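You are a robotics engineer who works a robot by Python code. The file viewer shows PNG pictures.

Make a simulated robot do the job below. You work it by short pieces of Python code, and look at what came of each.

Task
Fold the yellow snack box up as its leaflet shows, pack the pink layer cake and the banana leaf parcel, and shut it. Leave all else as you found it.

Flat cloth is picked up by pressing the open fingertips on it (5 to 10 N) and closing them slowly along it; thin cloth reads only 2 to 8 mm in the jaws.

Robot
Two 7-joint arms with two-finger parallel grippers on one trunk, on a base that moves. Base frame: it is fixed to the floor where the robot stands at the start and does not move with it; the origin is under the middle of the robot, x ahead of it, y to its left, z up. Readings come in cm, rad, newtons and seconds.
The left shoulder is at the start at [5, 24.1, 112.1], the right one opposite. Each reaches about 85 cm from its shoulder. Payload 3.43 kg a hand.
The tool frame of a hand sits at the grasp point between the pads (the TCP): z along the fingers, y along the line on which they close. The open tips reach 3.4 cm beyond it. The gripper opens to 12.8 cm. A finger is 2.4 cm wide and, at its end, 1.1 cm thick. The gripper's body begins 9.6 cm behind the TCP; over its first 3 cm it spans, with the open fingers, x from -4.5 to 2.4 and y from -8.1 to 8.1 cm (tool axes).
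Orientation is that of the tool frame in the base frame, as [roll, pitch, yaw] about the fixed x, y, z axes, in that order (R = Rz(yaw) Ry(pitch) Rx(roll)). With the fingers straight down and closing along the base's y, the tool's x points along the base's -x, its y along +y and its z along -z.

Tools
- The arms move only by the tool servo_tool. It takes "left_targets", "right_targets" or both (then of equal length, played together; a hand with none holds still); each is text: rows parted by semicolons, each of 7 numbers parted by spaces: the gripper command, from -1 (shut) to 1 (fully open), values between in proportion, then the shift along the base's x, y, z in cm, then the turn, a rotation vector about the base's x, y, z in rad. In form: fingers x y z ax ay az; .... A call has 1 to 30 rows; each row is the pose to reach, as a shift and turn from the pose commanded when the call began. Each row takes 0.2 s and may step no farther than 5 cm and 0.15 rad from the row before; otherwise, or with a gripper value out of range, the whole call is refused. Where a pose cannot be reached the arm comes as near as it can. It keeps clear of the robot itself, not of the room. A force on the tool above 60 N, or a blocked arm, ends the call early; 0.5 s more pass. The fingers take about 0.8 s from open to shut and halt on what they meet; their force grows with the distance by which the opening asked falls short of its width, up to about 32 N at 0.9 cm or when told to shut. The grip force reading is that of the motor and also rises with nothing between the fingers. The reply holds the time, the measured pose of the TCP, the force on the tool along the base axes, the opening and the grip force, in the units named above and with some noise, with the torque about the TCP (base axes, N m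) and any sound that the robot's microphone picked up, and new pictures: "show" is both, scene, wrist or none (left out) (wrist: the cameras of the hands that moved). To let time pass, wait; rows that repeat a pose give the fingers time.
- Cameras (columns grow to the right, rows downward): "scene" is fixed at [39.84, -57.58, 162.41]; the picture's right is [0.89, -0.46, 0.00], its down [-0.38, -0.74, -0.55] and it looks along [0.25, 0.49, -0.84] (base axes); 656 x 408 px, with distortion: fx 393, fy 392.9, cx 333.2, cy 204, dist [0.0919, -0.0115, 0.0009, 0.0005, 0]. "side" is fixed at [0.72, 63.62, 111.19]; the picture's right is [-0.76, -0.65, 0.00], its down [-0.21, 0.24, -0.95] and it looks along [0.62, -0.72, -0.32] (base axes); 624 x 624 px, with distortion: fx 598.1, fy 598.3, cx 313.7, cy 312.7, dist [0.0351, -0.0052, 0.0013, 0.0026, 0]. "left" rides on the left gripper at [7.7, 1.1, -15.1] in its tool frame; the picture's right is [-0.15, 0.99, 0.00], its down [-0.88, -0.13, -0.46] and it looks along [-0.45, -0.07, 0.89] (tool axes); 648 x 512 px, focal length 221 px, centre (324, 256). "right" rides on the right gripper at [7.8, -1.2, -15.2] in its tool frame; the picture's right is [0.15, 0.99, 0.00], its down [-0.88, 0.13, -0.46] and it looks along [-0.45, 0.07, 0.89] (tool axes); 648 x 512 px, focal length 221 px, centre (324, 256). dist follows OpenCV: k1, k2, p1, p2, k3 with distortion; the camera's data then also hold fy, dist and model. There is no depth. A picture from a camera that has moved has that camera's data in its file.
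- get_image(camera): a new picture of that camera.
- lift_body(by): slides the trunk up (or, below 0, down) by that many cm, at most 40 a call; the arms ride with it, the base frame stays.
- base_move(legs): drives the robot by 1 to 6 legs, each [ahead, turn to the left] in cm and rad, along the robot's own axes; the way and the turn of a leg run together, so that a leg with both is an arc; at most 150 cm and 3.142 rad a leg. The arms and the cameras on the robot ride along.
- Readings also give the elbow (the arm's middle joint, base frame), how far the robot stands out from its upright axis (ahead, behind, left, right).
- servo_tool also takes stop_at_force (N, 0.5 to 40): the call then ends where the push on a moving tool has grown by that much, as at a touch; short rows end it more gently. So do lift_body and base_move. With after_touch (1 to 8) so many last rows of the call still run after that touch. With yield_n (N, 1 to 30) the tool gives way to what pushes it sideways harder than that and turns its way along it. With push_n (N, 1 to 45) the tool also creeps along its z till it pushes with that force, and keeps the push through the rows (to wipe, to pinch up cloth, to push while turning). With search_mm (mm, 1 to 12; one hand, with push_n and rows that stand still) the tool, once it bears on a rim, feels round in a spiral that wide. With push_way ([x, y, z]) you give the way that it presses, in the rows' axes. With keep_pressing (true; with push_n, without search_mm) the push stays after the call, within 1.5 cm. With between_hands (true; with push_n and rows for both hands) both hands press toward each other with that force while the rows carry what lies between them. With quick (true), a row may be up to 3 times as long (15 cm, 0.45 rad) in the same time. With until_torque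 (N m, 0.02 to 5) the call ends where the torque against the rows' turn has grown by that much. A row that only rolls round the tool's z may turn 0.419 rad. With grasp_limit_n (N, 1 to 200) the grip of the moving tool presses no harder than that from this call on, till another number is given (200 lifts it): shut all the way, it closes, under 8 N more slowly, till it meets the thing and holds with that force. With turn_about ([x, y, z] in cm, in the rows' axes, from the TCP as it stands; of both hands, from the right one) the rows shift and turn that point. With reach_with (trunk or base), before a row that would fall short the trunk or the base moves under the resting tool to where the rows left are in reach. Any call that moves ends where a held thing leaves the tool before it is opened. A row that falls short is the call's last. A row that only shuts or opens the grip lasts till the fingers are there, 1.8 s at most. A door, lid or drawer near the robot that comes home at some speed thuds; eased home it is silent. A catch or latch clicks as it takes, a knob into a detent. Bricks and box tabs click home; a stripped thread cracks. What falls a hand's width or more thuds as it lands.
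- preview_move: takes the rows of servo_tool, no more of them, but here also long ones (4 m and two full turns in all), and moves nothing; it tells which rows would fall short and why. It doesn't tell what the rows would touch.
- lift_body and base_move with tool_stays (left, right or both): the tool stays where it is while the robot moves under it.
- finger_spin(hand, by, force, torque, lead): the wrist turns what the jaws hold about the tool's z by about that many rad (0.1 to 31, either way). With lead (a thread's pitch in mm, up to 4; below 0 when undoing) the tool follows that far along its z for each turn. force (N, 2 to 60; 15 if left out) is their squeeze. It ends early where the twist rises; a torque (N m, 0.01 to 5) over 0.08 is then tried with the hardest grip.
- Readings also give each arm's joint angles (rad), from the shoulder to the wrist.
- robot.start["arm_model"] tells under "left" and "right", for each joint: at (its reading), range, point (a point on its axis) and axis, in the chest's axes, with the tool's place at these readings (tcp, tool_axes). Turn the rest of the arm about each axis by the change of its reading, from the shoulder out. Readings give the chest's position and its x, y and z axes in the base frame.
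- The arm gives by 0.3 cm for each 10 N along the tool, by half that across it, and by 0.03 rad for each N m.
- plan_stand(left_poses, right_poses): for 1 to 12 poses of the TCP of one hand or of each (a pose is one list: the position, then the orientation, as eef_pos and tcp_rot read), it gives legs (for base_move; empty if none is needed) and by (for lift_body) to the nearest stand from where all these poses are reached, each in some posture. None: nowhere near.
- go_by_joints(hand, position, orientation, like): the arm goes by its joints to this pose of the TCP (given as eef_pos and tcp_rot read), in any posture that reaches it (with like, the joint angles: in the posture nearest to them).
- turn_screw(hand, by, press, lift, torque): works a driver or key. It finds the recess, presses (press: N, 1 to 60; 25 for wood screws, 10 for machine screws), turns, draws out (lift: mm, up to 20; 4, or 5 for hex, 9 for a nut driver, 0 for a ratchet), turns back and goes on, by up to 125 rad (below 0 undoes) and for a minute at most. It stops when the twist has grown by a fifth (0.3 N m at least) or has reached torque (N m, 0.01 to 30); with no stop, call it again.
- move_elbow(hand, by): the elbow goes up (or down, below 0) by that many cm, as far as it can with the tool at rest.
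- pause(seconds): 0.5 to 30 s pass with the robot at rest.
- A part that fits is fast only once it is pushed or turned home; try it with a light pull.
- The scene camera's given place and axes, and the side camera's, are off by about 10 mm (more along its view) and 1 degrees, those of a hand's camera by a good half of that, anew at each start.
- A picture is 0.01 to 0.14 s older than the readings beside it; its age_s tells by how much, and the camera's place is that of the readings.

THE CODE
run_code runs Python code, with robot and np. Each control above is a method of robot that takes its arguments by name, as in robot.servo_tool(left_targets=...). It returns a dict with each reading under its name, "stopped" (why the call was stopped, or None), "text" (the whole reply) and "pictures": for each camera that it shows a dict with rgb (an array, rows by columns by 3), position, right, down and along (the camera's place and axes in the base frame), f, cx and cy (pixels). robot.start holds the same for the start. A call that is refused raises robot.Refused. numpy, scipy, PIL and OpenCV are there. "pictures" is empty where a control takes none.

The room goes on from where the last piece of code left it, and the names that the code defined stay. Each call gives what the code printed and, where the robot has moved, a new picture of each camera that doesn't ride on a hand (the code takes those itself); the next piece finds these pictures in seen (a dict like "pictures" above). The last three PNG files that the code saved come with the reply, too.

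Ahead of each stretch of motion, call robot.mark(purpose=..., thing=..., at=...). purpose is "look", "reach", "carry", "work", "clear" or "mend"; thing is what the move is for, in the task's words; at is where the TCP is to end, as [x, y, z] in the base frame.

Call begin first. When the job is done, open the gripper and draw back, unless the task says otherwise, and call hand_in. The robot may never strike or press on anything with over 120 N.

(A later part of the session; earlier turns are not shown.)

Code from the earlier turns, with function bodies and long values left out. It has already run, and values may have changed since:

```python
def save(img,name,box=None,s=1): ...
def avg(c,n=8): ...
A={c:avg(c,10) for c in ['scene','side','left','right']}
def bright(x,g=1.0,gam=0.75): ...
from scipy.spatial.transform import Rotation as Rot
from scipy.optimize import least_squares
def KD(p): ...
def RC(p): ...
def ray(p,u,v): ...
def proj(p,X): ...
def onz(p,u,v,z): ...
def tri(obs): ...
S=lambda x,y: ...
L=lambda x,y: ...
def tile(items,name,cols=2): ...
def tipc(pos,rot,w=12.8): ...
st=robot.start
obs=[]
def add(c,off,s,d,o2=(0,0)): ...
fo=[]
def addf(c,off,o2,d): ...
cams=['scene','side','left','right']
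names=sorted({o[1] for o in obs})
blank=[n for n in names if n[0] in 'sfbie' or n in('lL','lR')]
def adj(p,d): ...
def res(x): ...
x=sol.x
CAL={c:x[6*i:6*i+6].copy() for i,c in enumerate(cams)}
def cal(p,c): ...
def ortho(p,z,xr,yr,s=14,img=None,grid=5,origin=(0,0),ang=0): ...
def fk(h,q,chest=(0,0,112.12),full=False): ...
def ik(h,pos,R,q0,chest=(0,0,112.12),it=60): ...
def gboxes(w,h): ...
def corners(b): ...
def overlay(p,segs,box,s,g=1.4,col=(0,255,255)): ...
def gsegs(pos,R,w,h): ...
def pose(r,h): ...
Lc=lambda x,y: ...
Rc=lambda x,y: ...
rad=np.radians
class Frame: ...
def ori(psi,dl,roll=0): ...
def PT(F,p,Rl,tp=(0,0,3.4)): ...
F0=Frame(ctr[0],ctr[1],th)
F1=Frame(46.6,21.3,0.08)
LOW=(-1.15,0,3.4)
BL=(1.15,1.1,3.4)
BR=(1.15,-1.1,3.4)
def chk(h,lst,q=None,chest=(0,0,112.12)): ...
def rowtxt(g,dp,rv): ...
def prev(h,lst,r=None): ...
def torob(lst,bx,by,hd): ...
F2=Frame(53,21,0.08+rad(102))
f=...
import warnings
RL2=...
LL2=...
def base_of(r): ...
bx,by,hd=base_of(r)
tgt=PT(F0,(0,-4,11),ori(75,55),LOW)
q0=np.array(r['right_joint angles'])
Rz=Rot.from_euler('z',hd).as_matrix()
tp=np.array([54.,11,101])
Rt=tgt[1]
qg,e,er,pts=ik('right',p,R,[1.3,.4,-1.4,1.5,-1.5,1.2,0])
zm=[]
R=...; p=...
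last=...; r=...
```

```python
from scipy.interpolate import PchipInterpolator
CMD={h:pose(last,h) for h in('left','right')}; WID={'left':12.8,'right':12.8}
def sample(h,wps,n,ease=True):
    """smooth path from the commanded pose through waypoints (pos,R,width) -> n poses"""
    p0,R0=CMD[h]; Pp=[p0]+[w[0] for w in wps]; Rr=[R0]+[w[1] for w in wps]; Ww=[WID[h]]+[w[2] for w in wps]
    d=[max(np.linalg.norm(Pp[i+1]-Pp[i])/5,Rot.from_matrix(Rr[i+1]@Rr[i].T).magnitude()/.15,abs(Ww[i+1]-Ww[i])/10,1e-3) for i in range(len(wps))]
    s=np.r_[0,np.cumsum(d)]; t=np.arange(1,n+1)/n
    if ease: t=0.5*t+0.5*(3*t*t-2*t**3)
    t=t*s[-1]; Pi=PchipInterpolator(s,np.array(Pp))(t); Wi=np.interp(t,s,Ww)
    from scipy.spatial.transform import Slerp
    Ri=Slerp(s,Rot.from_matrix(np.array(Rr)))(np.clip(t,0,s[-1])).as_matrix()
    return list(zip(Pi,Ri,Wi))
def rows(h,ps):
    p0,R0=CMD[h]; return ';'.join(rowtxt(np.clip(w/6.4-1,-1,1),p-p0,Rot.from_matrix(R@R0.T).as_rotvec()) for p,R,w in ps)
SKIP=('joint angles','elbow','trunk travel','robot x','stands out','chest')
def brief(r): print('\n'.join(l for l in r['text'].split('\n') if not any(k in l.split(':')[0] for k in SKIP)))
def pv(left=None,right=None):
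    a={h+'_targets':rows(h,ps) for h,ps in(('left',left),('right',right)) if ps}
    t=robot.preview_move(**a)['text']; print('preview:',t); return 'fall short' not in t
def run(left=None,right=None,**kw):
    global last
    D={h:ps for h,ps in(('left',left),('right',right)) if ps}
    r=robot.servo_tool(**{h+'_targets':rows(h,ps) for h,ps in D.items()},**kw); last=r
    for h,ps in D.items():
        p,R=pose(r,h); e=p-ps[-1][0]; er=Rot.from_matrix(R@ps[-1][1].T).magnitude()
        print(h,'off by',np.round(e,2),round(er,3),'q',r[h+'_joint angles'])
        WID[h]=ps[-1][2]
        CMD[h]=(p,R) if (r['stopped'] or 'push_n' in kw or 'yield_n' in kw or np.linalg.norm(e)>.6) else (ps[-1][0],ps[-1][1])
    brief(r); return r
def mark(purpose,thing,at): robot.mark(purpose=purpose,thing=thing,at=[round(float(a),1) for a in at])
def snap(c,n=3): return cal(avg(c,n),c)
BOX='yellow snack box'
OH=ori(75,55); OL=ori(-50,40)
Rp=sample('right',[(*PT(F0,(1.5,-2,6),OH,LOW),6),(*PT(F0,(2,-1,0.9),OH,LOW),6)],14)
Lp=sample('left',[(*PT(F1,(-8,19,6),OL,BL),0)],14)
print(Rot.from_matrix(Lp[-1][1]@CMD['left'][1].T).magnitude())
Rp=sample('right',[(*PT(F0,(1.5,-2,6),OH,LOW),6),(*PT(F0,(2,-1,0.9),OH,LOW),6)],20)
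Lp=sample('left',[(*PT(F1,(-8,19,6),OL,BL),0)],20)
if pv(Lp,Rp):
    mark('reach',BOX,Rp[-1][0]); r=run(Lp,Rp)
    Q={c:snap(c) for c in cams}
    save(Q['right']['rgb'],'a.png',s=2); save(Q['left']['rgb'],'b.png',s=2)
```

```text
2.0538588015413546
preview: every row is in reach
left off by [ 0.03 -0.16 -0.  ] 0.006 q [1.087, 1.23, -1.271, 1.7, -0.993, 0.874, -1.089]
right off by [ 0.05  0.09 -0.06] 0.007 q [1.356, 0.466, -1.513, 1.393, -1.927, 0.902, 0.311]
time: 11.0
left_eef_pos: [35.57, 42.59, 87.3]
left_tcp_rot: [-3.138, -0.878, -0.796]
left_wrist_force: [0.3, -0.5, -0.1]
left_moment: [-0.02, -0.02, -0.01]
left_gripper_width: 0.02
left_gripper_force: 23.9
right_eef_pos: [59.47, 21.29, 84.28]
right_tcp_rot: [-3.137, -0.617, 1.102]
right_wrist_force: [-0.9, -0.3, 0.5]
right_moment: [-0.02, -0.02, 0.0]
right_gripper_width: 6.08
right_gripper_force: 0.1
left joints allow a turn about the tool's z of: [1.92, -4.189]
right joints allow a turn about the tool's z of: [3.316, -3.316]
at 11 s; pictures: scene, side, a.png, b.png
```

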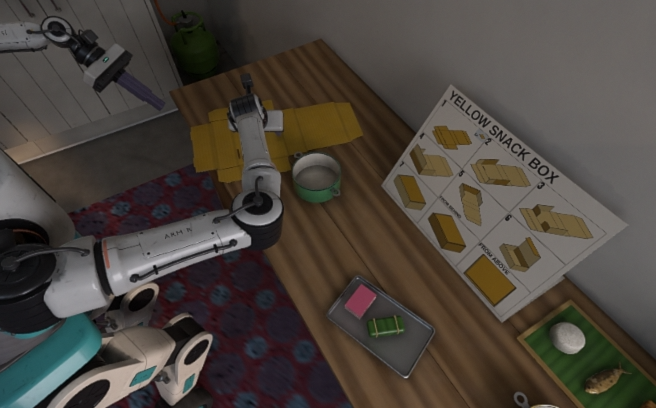

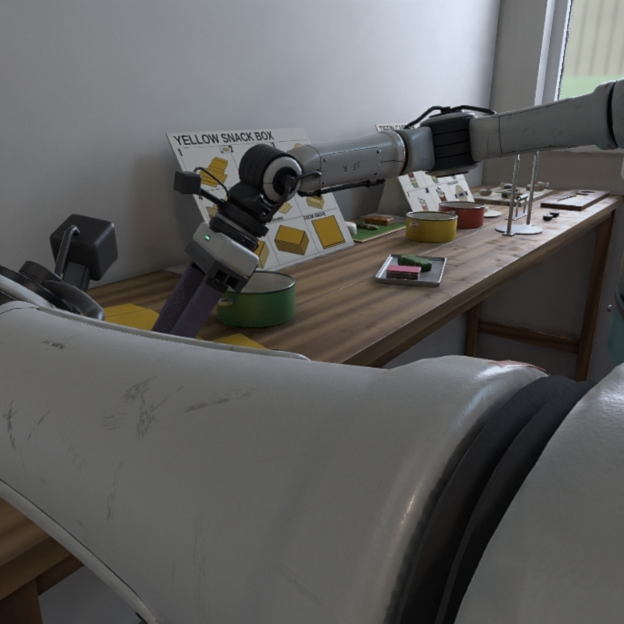

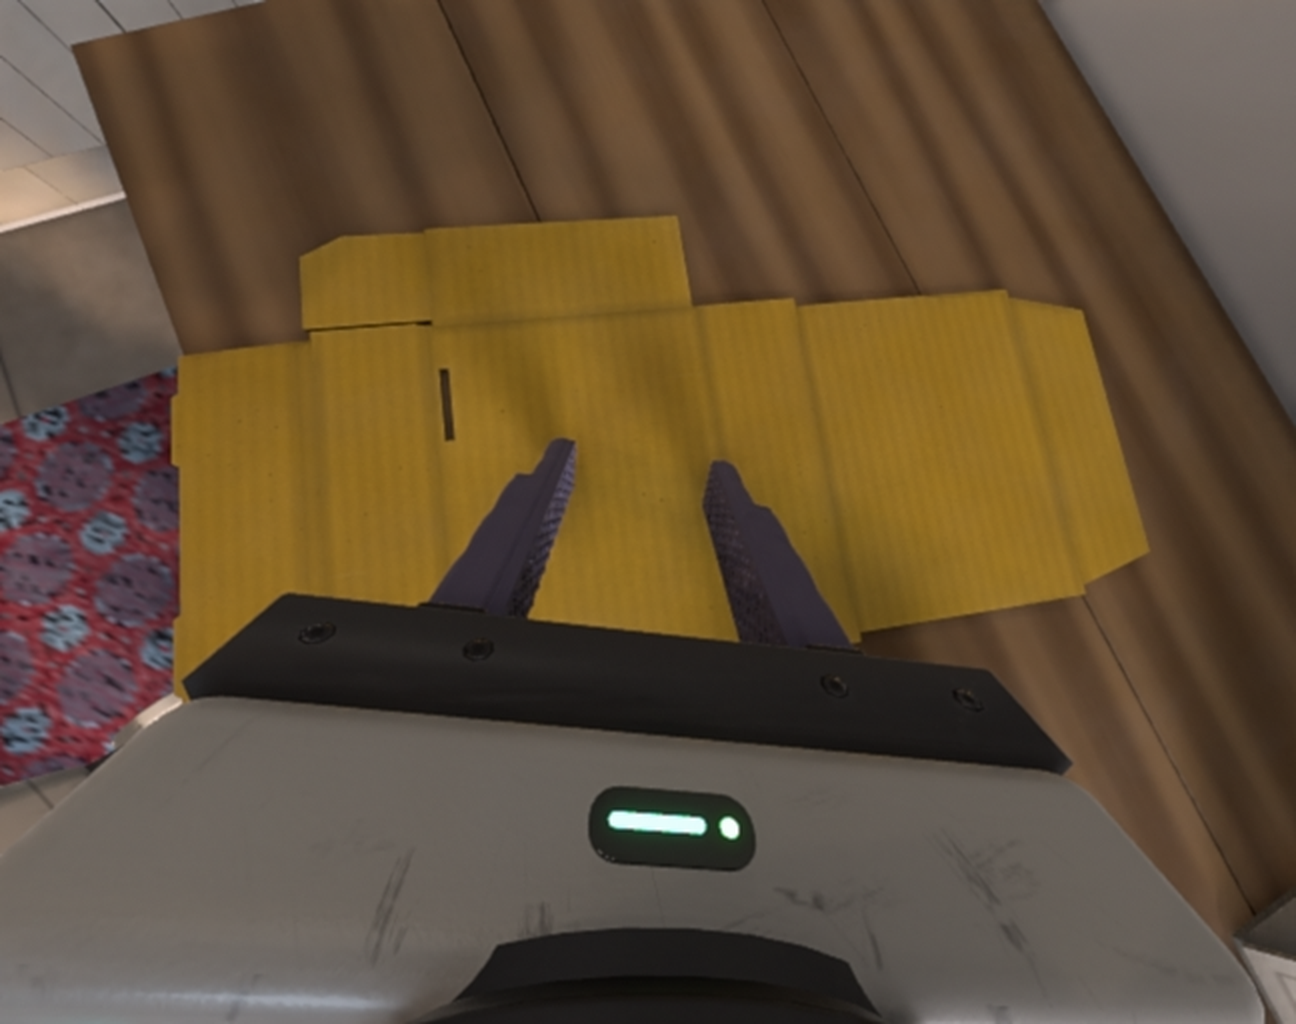

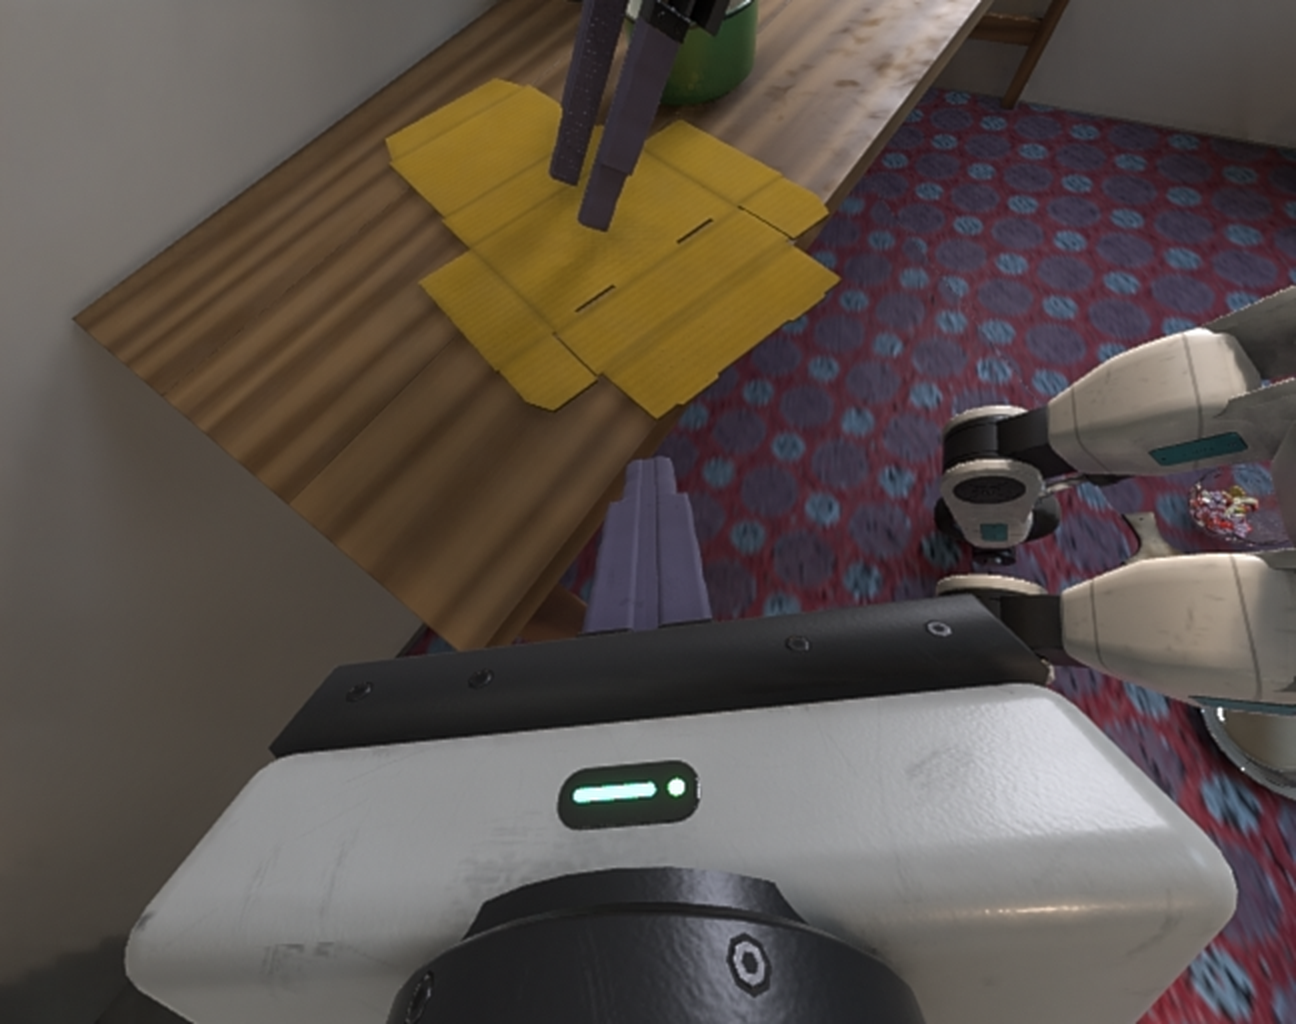

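```python
p0,R0=CMD['right']
ps=[(p0+[0,0,-0.25*k],R0,6) for k in range(1,10)]
mark('reach',BOX,p0+[0,0,-1]); r=run(right=ps,stop_at_force=3)
p,R=pose(r,'right'); print('low edge',p+R@np.array(LOW))
views={'scene':('scene',A['scene']),'side':('side',A['side']),'left':('left',A['left']),'right':('right',A['right'])}
def uncal(q,c):
    d=CAL[c]; R0_=Rot.from_rotvec(d[3:]).as_matrix().T@RC(q); o=dict(q); o['right'],o['down'],o['along']=R0_; o['position']=q['position']-R0_.T@d[:3]; return o
views['r3']=('right',uncal(Q['right'],'right')); views['l3']=('left',uncal(Q['left'],'left'))
save(bright(Q['right']['rgb'],1.3),'a.png',(75,95,365,260),5);save(bright(Q['right']['rgb'],1.3),'b.png',(380,130,590,335),5); save(bright(Q['left']['rgb'],1.3),'c.png',(185,30,425,215),6)
```

```text
right off by [0.03 0.1  1.66] 0.007 q [1.347, 0.464, -1.517, 1.388, -1.934, 0.894, 0.311]
time: 12.3
left_eef_pos: [35.57, 42.59, 87.3]
left_tcp_rot: [-3.138, -0.878, -0.796]
left_wrist_force: [-0.2, 0.9, -0.6]
left_moment: [-0.06, -0.01, 0.01]
left_gripper_width: 0.02
left_gripper_force: 23.3
right_eef_pos: [59.45, 21.3, 83.75]
right_tcp_rot: [-3.138, -0.617, 1.102]
right_wrist_force: [-0.1, -0.3, 0.3]
right_moment: [-0.03, -0.03, -0.03]
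right_gripper_width: 6.08
right_gripper_force: 0.0
right joints allow a turn about the tool's z of: [3.316, -3.316]
stopped in row 4 (right hand): the force on the tool changed by as much as was asked; the commanded pose now lies on the row's line, as far along as the tool got
low edge [59.904 22.224 80.312]
at 12 s; pictures: scene, side, a.png, b.png, c.png
```

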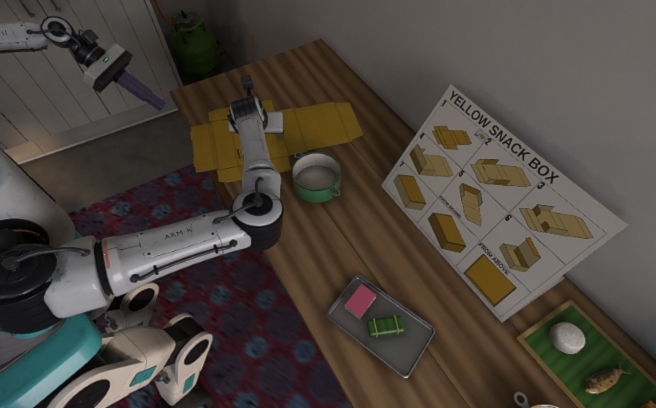

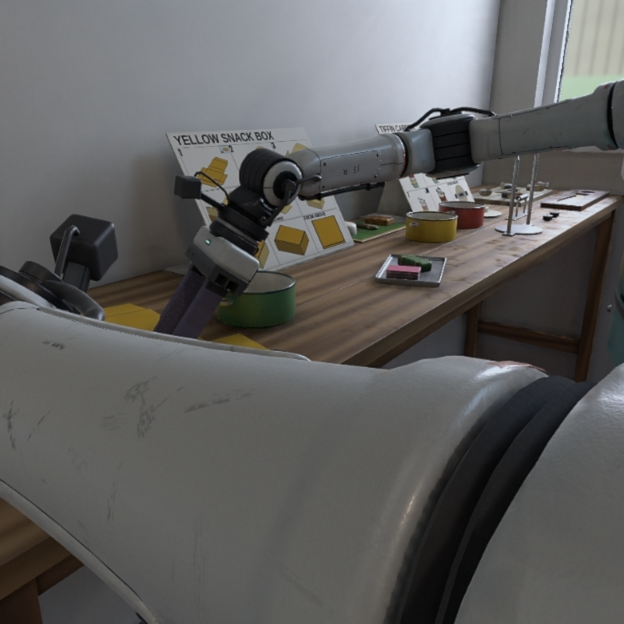

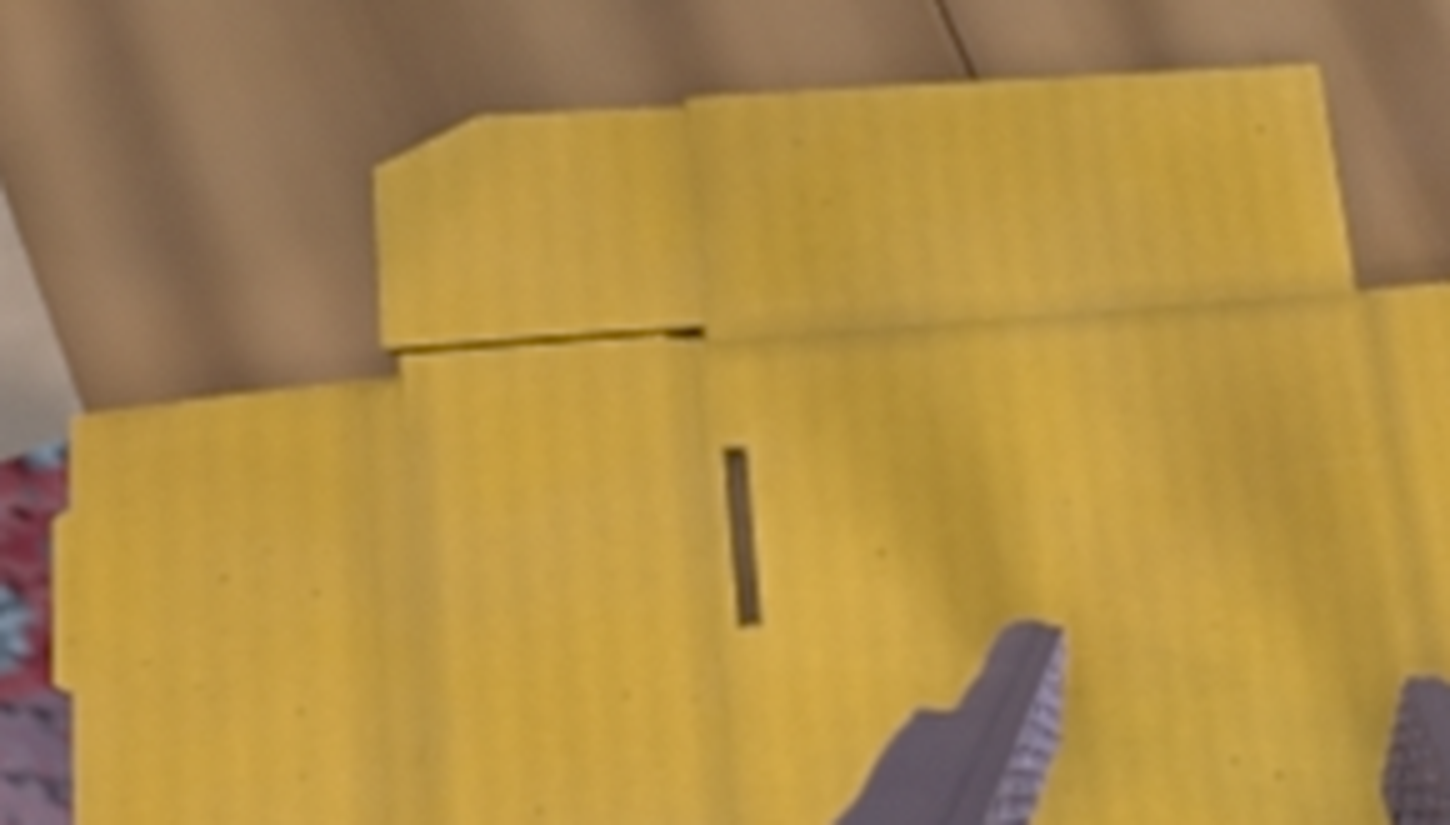

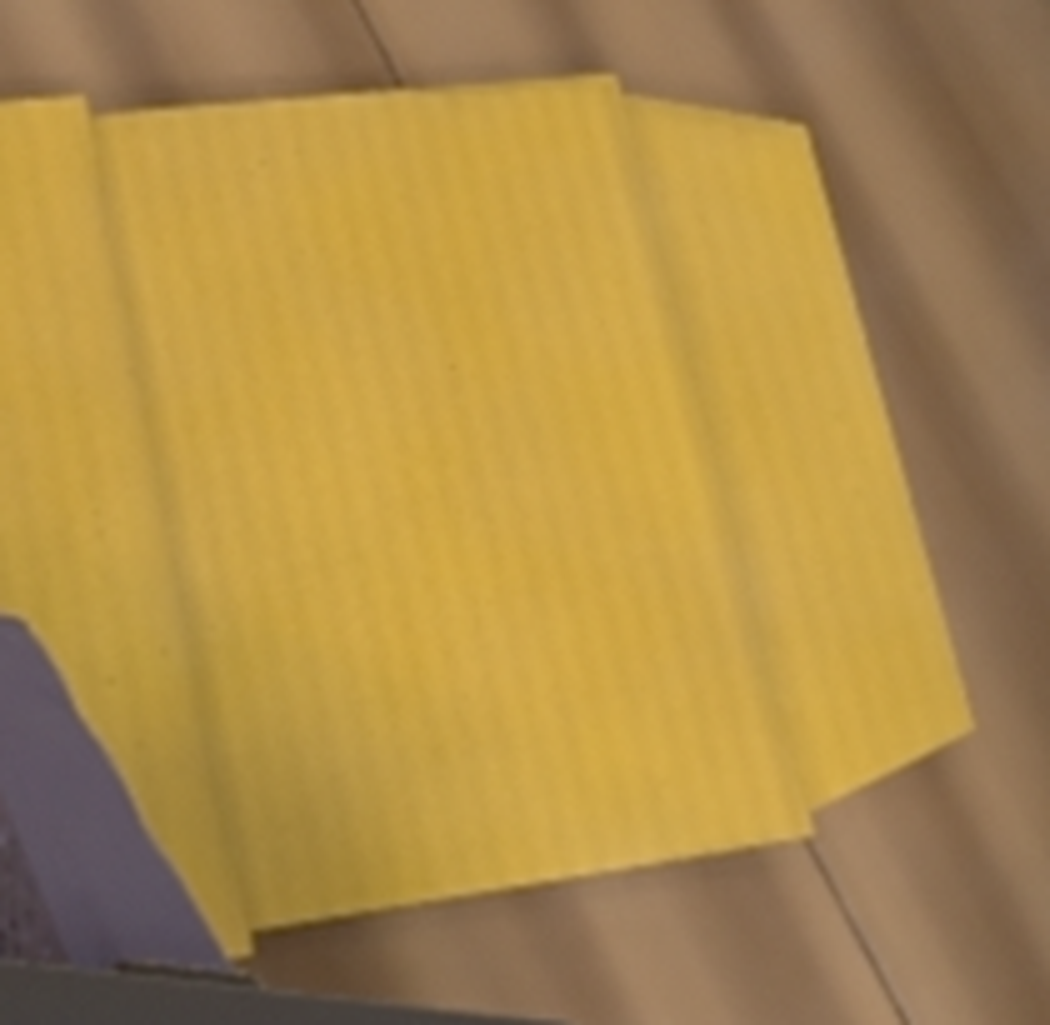

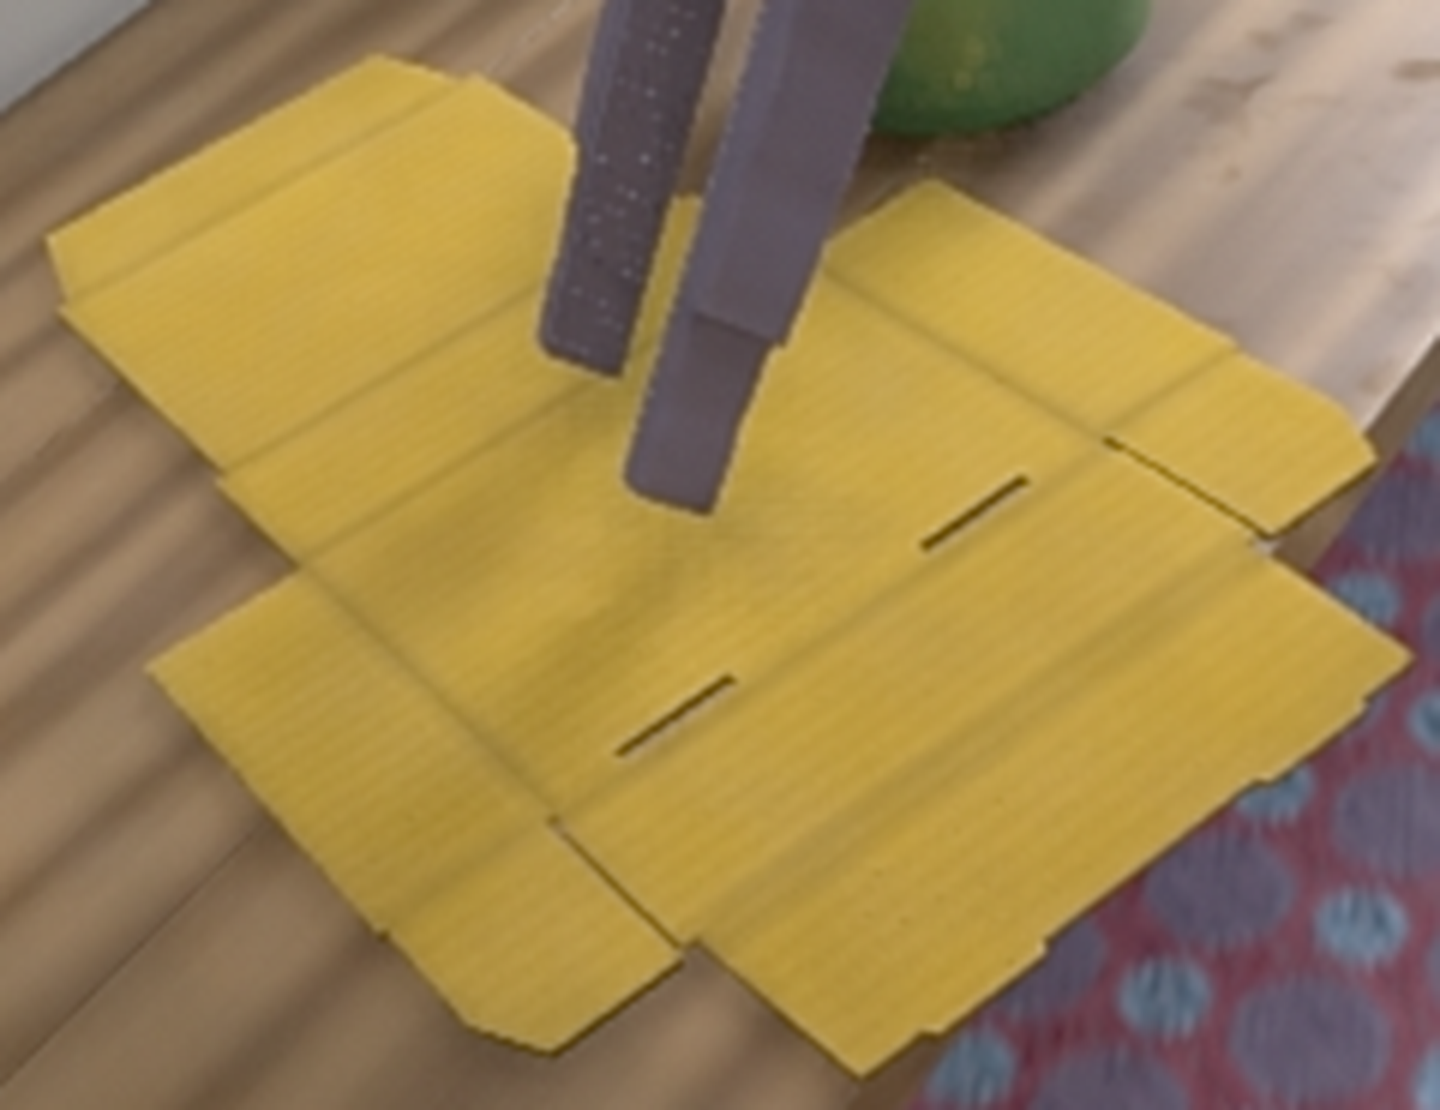

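```python
add('r3',(75,95),5,dict(sLb=(1318,64),sLf=(685,99),eL1=(482,115),eL2=(373,167),eL3=(383,348),fFL=(704,333),fBL=(1355,291),iL=(71,415),sl1=(735,448),sl2=(750,626)))
add('r3',(380,130),5,dict(bL=(86,95),lL=(616,73),flL=(808,125),flR=(975,729),lR=(815,835),bR=(251,957)))
add('l3',(185,30),6,dict(flL=(47,236),flR=(378,54),lL=(60,315),lR=(477,74),bL=(216,485),fBL=(298,569),sLb=(143,666),sLf=(378,933),eL1=(470,1022),eL2=(551,1052),eL3=(682,959),fFL=(552,820),iL=(862,1077),iR=(1413,655),eR3=(1271,535),eR2=(1378,461),eR1=(1345,411),sRf=(1236,344),sRb=(932,177),fFR=(1105,440),sl1=(620,756),sl2=(734,680),sl3=(924,550),sl4=(1028,480)))
def res(x):
    D={c:x[6*i:6*i+6] for i,c in enumerate(cams)}
    C={v:adj(p,D[c]) for v,(c,p) in views.items()}; zt,hw=x[24:26]; X=dict(zip(names,x[26:].reshape(-1,3)))
    r=[]
    for v in views:
        o=[k for k in obs if k[0]==v]; e=proj(C[v],np.array([X[k[1]] for k in o]))-np.array([k[2:] for k in o])
        r+=list((e/np.array([[0.8 if k[1][0]=='t' else 0.45] for k in o])).ravel())
    for c,(h,sx,sy),u,v in fo:
        Y=np.array(st[h+'_eef_pos'])+Rot.from_euler('xyz',st[h+'_tcp_rot']).apply([sx*hw,sy*6.4,3.4]); r+=list((proj(C[c],Y)[0]-[u,v])/0.8)
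    for i,c in enumerate(cams):
        k=1 if i<2 else .55; r+=list(x[6*i:6*i+3]/(np.array([.7,.7,1.4])*k))+list(x[6*i+3:6*i+6]/(0.012*k))
    for n in blank: r.append((X[n][2]-zt)/0.06)
    r.append((zt-80.2)/.05)
    for a,b in [('c1','c2'),('c2','c3'),('c3','c4'),('t1','t2'),('t2','t3'),('t3','t4')]: r.append((X[a][2]-X[b][2])/0.08)
    return np.array(r)
sol=least_squares(res,x,loss='soft_l1'); x=sol.x; print(np.sqrt(np.mean(sol.fun**2)),x[:24].reshape(4,6),x[24:26])
CAL={c:x[6*i:6*i+6].copy() for i,c in enumerate(cams)}
X=dict(zip(names,x[26:].reshape(-1,3)))
ctr=np.mean([X[n] for n in['sLb','sRb','sLf','sRf']],0)
u=(X['flL']+X['flR']-X['iL']-X['iR']);th=np.arctan2(u[1],u[0]);print(ctr,th)
ZT=80.15; F0=Frame(ctr[0],ctr[1],th)
for n in names: print(n,X[n],F0.l(X[n]))
C={v:adj(p,CAL[c]) for v,(c,p) in views.items()}
print([onz(C['r3'],75+a/5,95+b/5,80) for a,b in[(0,178),(84,410)]],onz(C['r3'],73/2,45/2,80),[onz(C['l3'],185+a/6,30+b/6,80) for a,b in[(1438,337),(1370,430)]],[onz(C['side'],10+a/4.5,280+b/4.5,80) for a,b in[(612,898),(1440,405)]])
im=ortho(C['r3'],x[24],(-20,32),(0,16),27,origin=ctr[:2],ang=th,grid=0,img=C['r3']['rgb'])
prof=im[:,int(8*27):int(15*27),0].astype(float).mean(1); uu=32-(np.arange(len(prof))+.5)/27
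from scipy.ndimage import gaussian_filter1d as gf
from scipy.signal import find_peaks
d=gf(prof,25)-gf(prof,3); print([(round(uu[i],2),round(d[i],1)) for i in find_peaks(d,height=2.0)[0]])
```

```text
0.5937484313157031 [[-0.165 -0.349  0.032 -0.02  -0.007  0.   ]
 [ 0.491 -0.513  1.092  0.012 -0.008  0.003]
 [-0.006 -0.06  -1.292 -0.005  0.007 -0.   ]
 [ 0.09   0.383 -0.329 -0.    -0.013 -0.   ]] [80.192  1.137]
[57.909 23.294 80.201] -0.20537082873827964
bL [71.74  29.724 80.185] [12.229  9.116  0.035]
bR [67.939 11.879 80.193] [12.147 -9.13   0.043]
c1 [ 56.029 -32.299  82.029] [  9.497 -54.809   1.879]
c2 [ 61.5   -29.796  82.037] [ 14.342 -51.242   1.887]
c3 [ 63.168 -33.447  82.055] [ 16.719 -54.476   1.905]
c4 [ 57.63  -35.975  82.077] [ 11.814 -58.08    1.927]
eL1 [50.589 39.355 80.217] [-10.441  14.23    0.067]
eL2 [48.389 38.807 80.198] [-12.484  13.245   0.048]
eL3 [47.628 35.107 80.171] [-12.474   9.468   0.021]
eR1 [44.667 11.546 80.193] [-10.568 -14.201   0.043]
eR2 [42.914 12.904 80.202] [-12.561 -13.23    0.052]
eR3 [43.766 16.555 80.192] [-12.472  -9.481   0.042]
fBL [66.278 30.954 80.209] [6.631 9.206 0.059]
fBR [62.616 12.835 80.146] [ 6.741 -9.279 -0.004]
fFL [53.328 33.755 80.166] [-6.618  9.306  0.016]
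fFR [49.454 15.555 80.212] [-6.699 -9.301  0.062]
flL [88.18  24.154 80.198] [29.46   7.015  0.048]
flR [85.179 10.425 80.205] [29.321 -7.038  0.055]
iL [42.137 35.337 80.178] [-17.896   8.573   0.028]
iR [38.637 18.528 80.156] [-17.895  -8.596   0.006]
lL [84.099 26.696 80.16 ] [24.945  8.671  0.01 ]
lR [80.482  9.752 80.205] [24.86  -8.654  0.055]
lf1 [ 95.017  -6.718 106.373] [ 42.448 -21.814  26.223]
lf3 [ 83.651 -49.595  80.573] [ 40.065 -66.108   0.423]
sLb [67.31  36.05  80.198] [ 6.602 14.405  0.048]
sLf [54.433 38.733 80.175] [-6.551 14.406  0.025]
sRb [61.292  7.896 80.246] [  6.452 -14.385   0.096]
sRf [48.601 10.497 80.184] [ -6.503 -14.426   0.034]
sl1 [53.235 31.227 80.194] [-6.194  6.813  0.044]
sl2 [52.48  27.706 80.202] [-6.215  3.212  0.052]
sl3 [51.172 21.398 80.193] [-6.209 -3.23   0.043]
sl4 [50.411 17.861 80.206] [-6.233 -6.848  0.056]
t1 [ 51.736 -32.292  80.92 ] [  5.292 -55.677   0.77 ]
t2 [ 62.058 -27.496  80.938] [ 14.419 -48.877   0.788]
t3 [ 70.235 -44.673  80.947] [ 25.927 -64.025   0.797]
t4 [ 59.861 -49.695  80.979] [ 16.796 -71.057   0.829]
[array([41.867, 40.576, 80.   ]), array([42.257, 35.536, 80.   ])] [40.946 53.199 80.   ] [array([44.22,  7.52, 80.  ]), array([43.816, 11.668, 80.   ])] [array([41.678, 37.42 , 80.   ]), array([43.921,  8.777, 80.   ])]
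[(np.float64(29.65), np.float64(24.0)), (np.float64(24.91), np.float64(9.3)), (np.float64(19.2), np.float64(2.0)), (np.float64(12.24), np.float64(11.3)), (np.float64(6.87), np.float64(8.0)), (np.float64(5.2), np.float64(4.1)), (np.float64(4.5), np.float64(4.2)), (np.float64(-1.57), np.float64(11.0)), (np.float64(-6.2), np.float64(30.3)), (np.float64(-6.87), np.float64(4.1)), (np.float64(-12.06), np.float64(7.4)), (np.float64(-12.8), np.float64(6.0)), (np.float64(-18.39), np.float64(24.7))]
at 12 s; pictures: none, as the robot has not moved
```

```python
def boxpanels(sL=0,sR=0,eL=0,eR=0,f=0,r1=0,r2=0,b=0,l=0,t=0):
    Pn={}
    Pn['floor']=np.array([[-6.85,-9.1,0],[6.85,-9.1,0],[6.85,9.1,0],[-6.85,9.1,0]])
    for nm,sg,s,e in(('L',1,sL,eL),('R',-1,sR,eR)):
        s,e=rad(s),rad(e); up=np.array([0,sg*np.cos(s),np.sin(s)]); nin=np.array([0,-sg*np.sin(s),np.cos(s)]); o=np.array([0,sg*9.1,0]); U=np.array([1.,0,0])
        Pn['s'+nm]=np.array([o-6.55*U,o+6.55*U,o+6.55*U+5.3*up,o-6.55*U+5.3*up])
        d=-U*np.cos(e)+nin*np.sin(e); o2=o-6.55*U
        Pn['e'+nm]=np.array([o2+a*d+h*up for a,h in[(0,.37),(5.95,.37),(5.95,4.15),(3.95,5.12),(0,5.12)]])
    def chain(u0,sg,items):
        o=np.array([u0,0,0.]);a=0;V=np.array([0,1.,0])
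        for nm,da,Ln,w0,w1 in items:
            a+=rad(da); d=np.array([sg*np.cos(a),0,np.sin(a)]); Pn[nm]=np.array([o-w0*V,o+w0*V,o+Ln*d+w1*V,o+Ln*d-w1*V]); o=o+Ln*d
    chain(-6.85,-1,[('front',f,5.2,9.2,9.2),('rim',r1,.8,8.8,8.8),('inner',r2,5.05,8.8,8.6)])
    chain(6.85,1,[('back',b,5.35,9.12,9.12),('lid',l,12.7,8.67,8.67),('flap',t,4.5,8.1,7.03)])
    return Pn
def bsegs(F,**k):
    out=[]
    for Pp in boxpanels(**k).values():
        W=F.w(Pp); out+=[(W[i],W[(i+1)%len(W)]) for i in range(len(W))]
    return out
EDGE=[(np.array([44.85-.077*y,y,80]),np.array([44.85-.077*(y+10),y+10,80])) for y in range(-10,50,10)]
def look(F=None,cs=('right','left'),box=(60,20,600,350),s=2.6,**k):
    global Q
    Q={c:snap(c) for c in cams}
    for c,nm in zip(cs,'abc'):
        save(overlay(Q[c],(bsegs(F,**k) if F else []),box if c in('left','right') else (0,200,420,520),s,1.15),nm+'.png')
F1=Frame(46.9,21.3,0.077)
def carried(h,Fa,Fb):
    p,R=CMD[h]; return Fb.w(Fa.l(p)),Fb.R@Fa.R.T@R
p0,R0=CMD['right']
ps=[(p0,R0,6)]*2+sample('right',[(*carried('right',F0,F1),6)],13)
if pv(right=ps):
    mark('carry',BOX,ps[-1][0]); r=run(right=ps,push_n=6,push_way=[0,0,-1],keep_pressing=True)
    look(F1)
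```

```text
preview: every row is in reach
right off by [0.27 0.07 0.01] 0.004 q [1.316, 0.59, -1.529, 1.733, -1.934, 0.901, 0.237]
time: 15.8
left_eef_pos: [35.56, 42.58, 87.32]
left_tcp_rot: [-3.138, -0.878, -0.796]
left_wrist_force: [0.0, 0.7, -0.2]
left_moment: [0.01, -0.01, 0.0]
left_gripper_width: 0.02
left_gripper_force: 23.1
right_eef_pos: [49.21, 19.88, 83.76]
right_tcp_rot: [-3.141, -0.619, 1.383]
right_wrist_force: [2.1, 0.4, 6.1]
right_still pressing with: 6
right_moment: [0.05, -0.04, -0.08]
right_gripper_width: 6.09
right_gripper_force: 0.1
right joints allow a turn about the tool's z of: [3.665, -3.316]
at 16 s; pictures: scene, side, a.png, b.png
```

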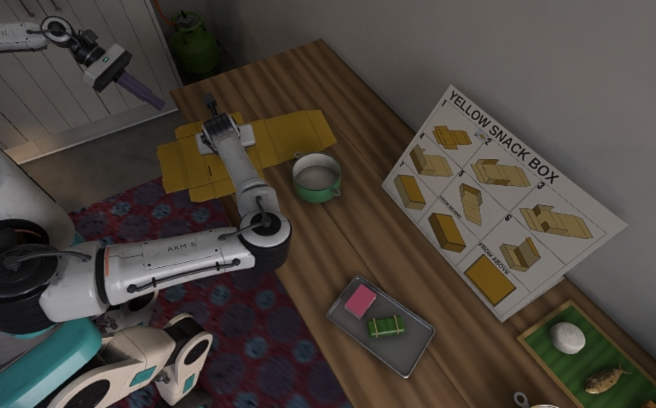

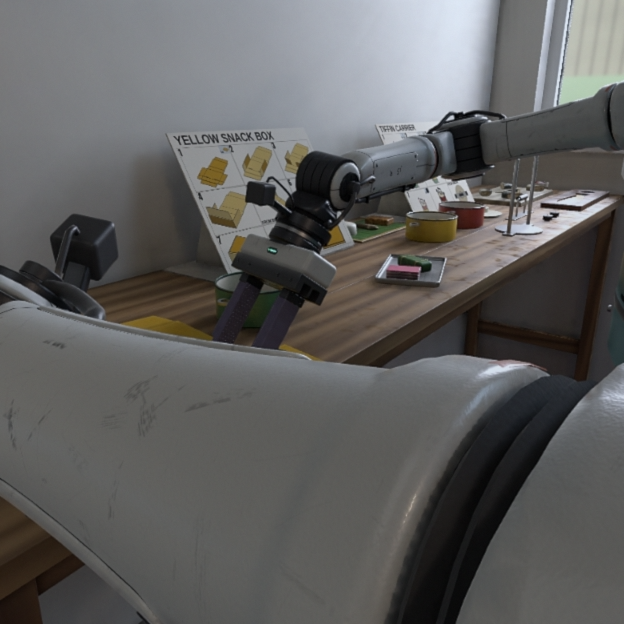

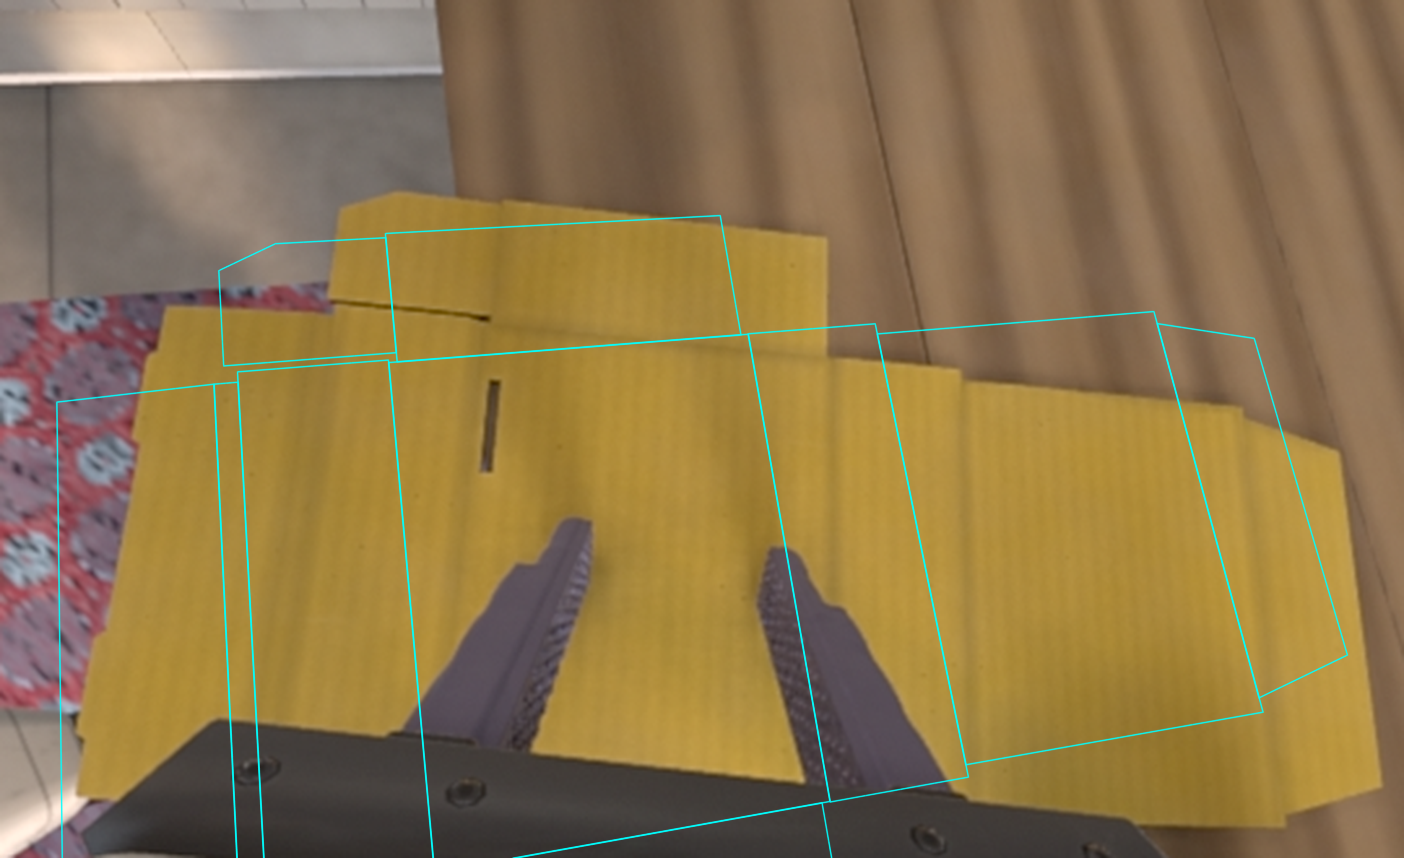

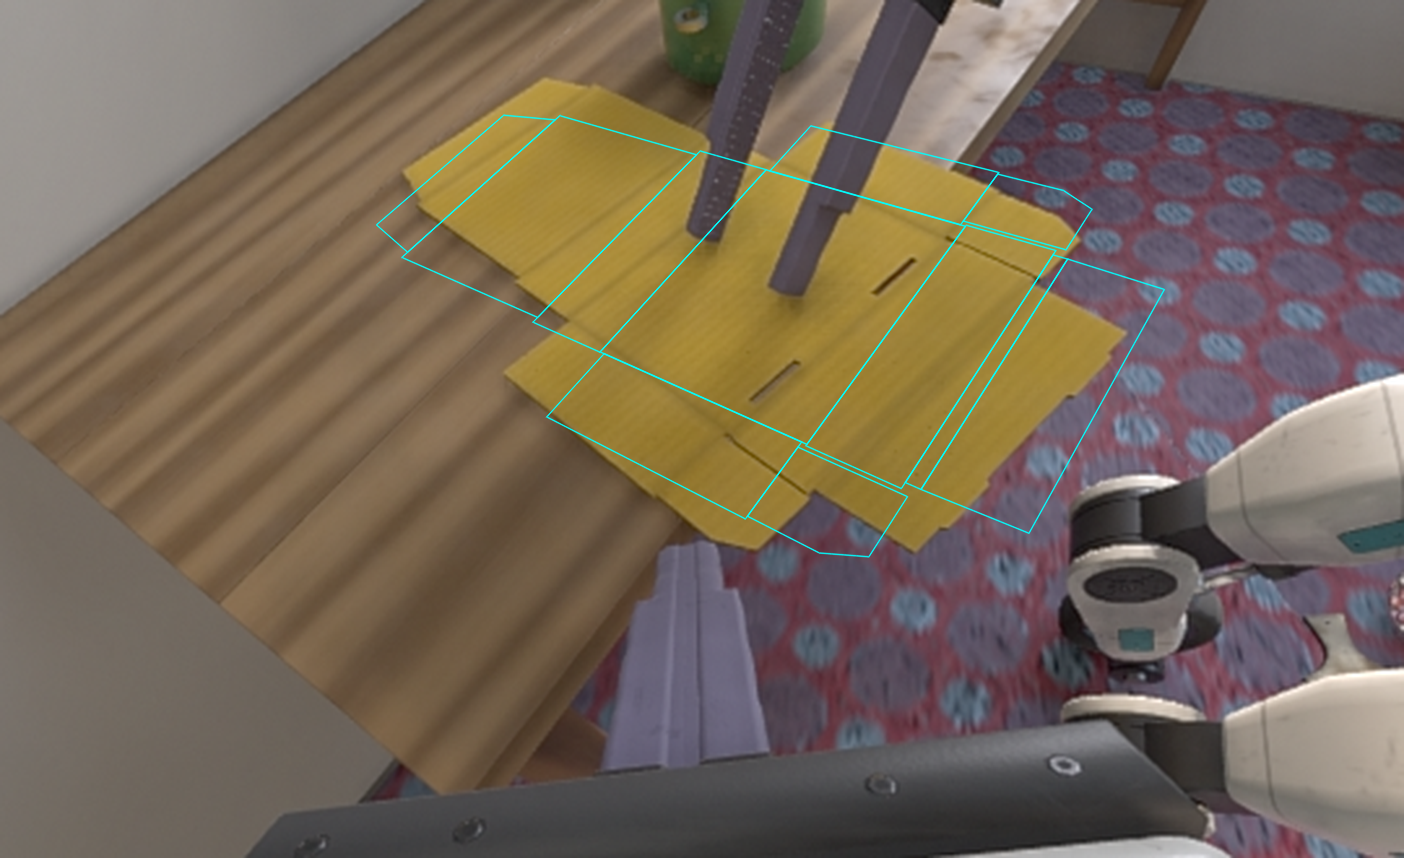

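```python
def px(x,y,box=(60,20),s=2.6): return box[0]+x/s,box[1]+y/s
def fitF(items,F):
    W=np.array([onz(Q[c],*px(*uv),80.2)[:2] for c,uv,m in items]); M=np.array([m for c,uv,m in items])
    s=least_squares(lambda a:(Frame(*a).w(np.c_[M,np.zeros(len(M))])[:,:2]-W).ravel(),[F.o[0],F.o[1],F.th])
    print('fit',s.x,'rms',np.sqrt(np.mean(s.fun**2))); return Frame(*s.x)
Fa=fitF([('right',(828,237),(6.55,14.4)),('right',(501,200),(-6.55,14.4)),('right',(1242,407),(24.9,8.67)),('right',(1287,828),(24.9,-8.67)),('right',(495,380),(-6.2,6.82)),('left',(503,373),(6.55,14.4)),('left',(916,259),(-6.2,-6.82)),('left',(751,402),(-6.2,6.82))],F1)
CMD['right']=pose(last,'right')
ps=sample('right',[(*carried('right',Fa,F1),6)],8)
if pv(right=ps):
    mark('carry',BOX,ps[-1][0]); r=run(right=ps,push_n=8,push_way=[0,0,-1],keep_pressing=True)
    look(F1)
```

```text
fit [48.625 21.637 -0.114] rms 0.07465341104195565
preview: every row is in reach
right off by [ 0.14 -0.07 -0.05] 0.008 q [1.309, 0.602, -1.515, 1.703, -1.765, 0.885, -0.056]
time: 18.0
left_eef_pos: [35.55, 42.58, 87.33]
left_tcp_rot: [-3.135, -0.876, -0.798]
left_wrist_force: [-0.2, -0.6, -0.7]
left_moment: [-0.02, 0.01, 0.01]
left_gripper_width: 0.02
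left_gripper_force: 23.6
right_eef_pos: [47.95, 19.62, 83.71]
right_tcp_rot: [3.14, -0.624, 1.569]
right_wrist_force: [2.6, -0.5, 7.3]
right_still pressing with: 8
right_moment: [0.08, -0.02, -0.16]
right_gripper_width: 6.09
right_gripper_force: 0.1
right joints allow a turn about the tool's z of: [3.142, -2.967]
at 18 s; pictures: scene, side, a.png, b.png
```

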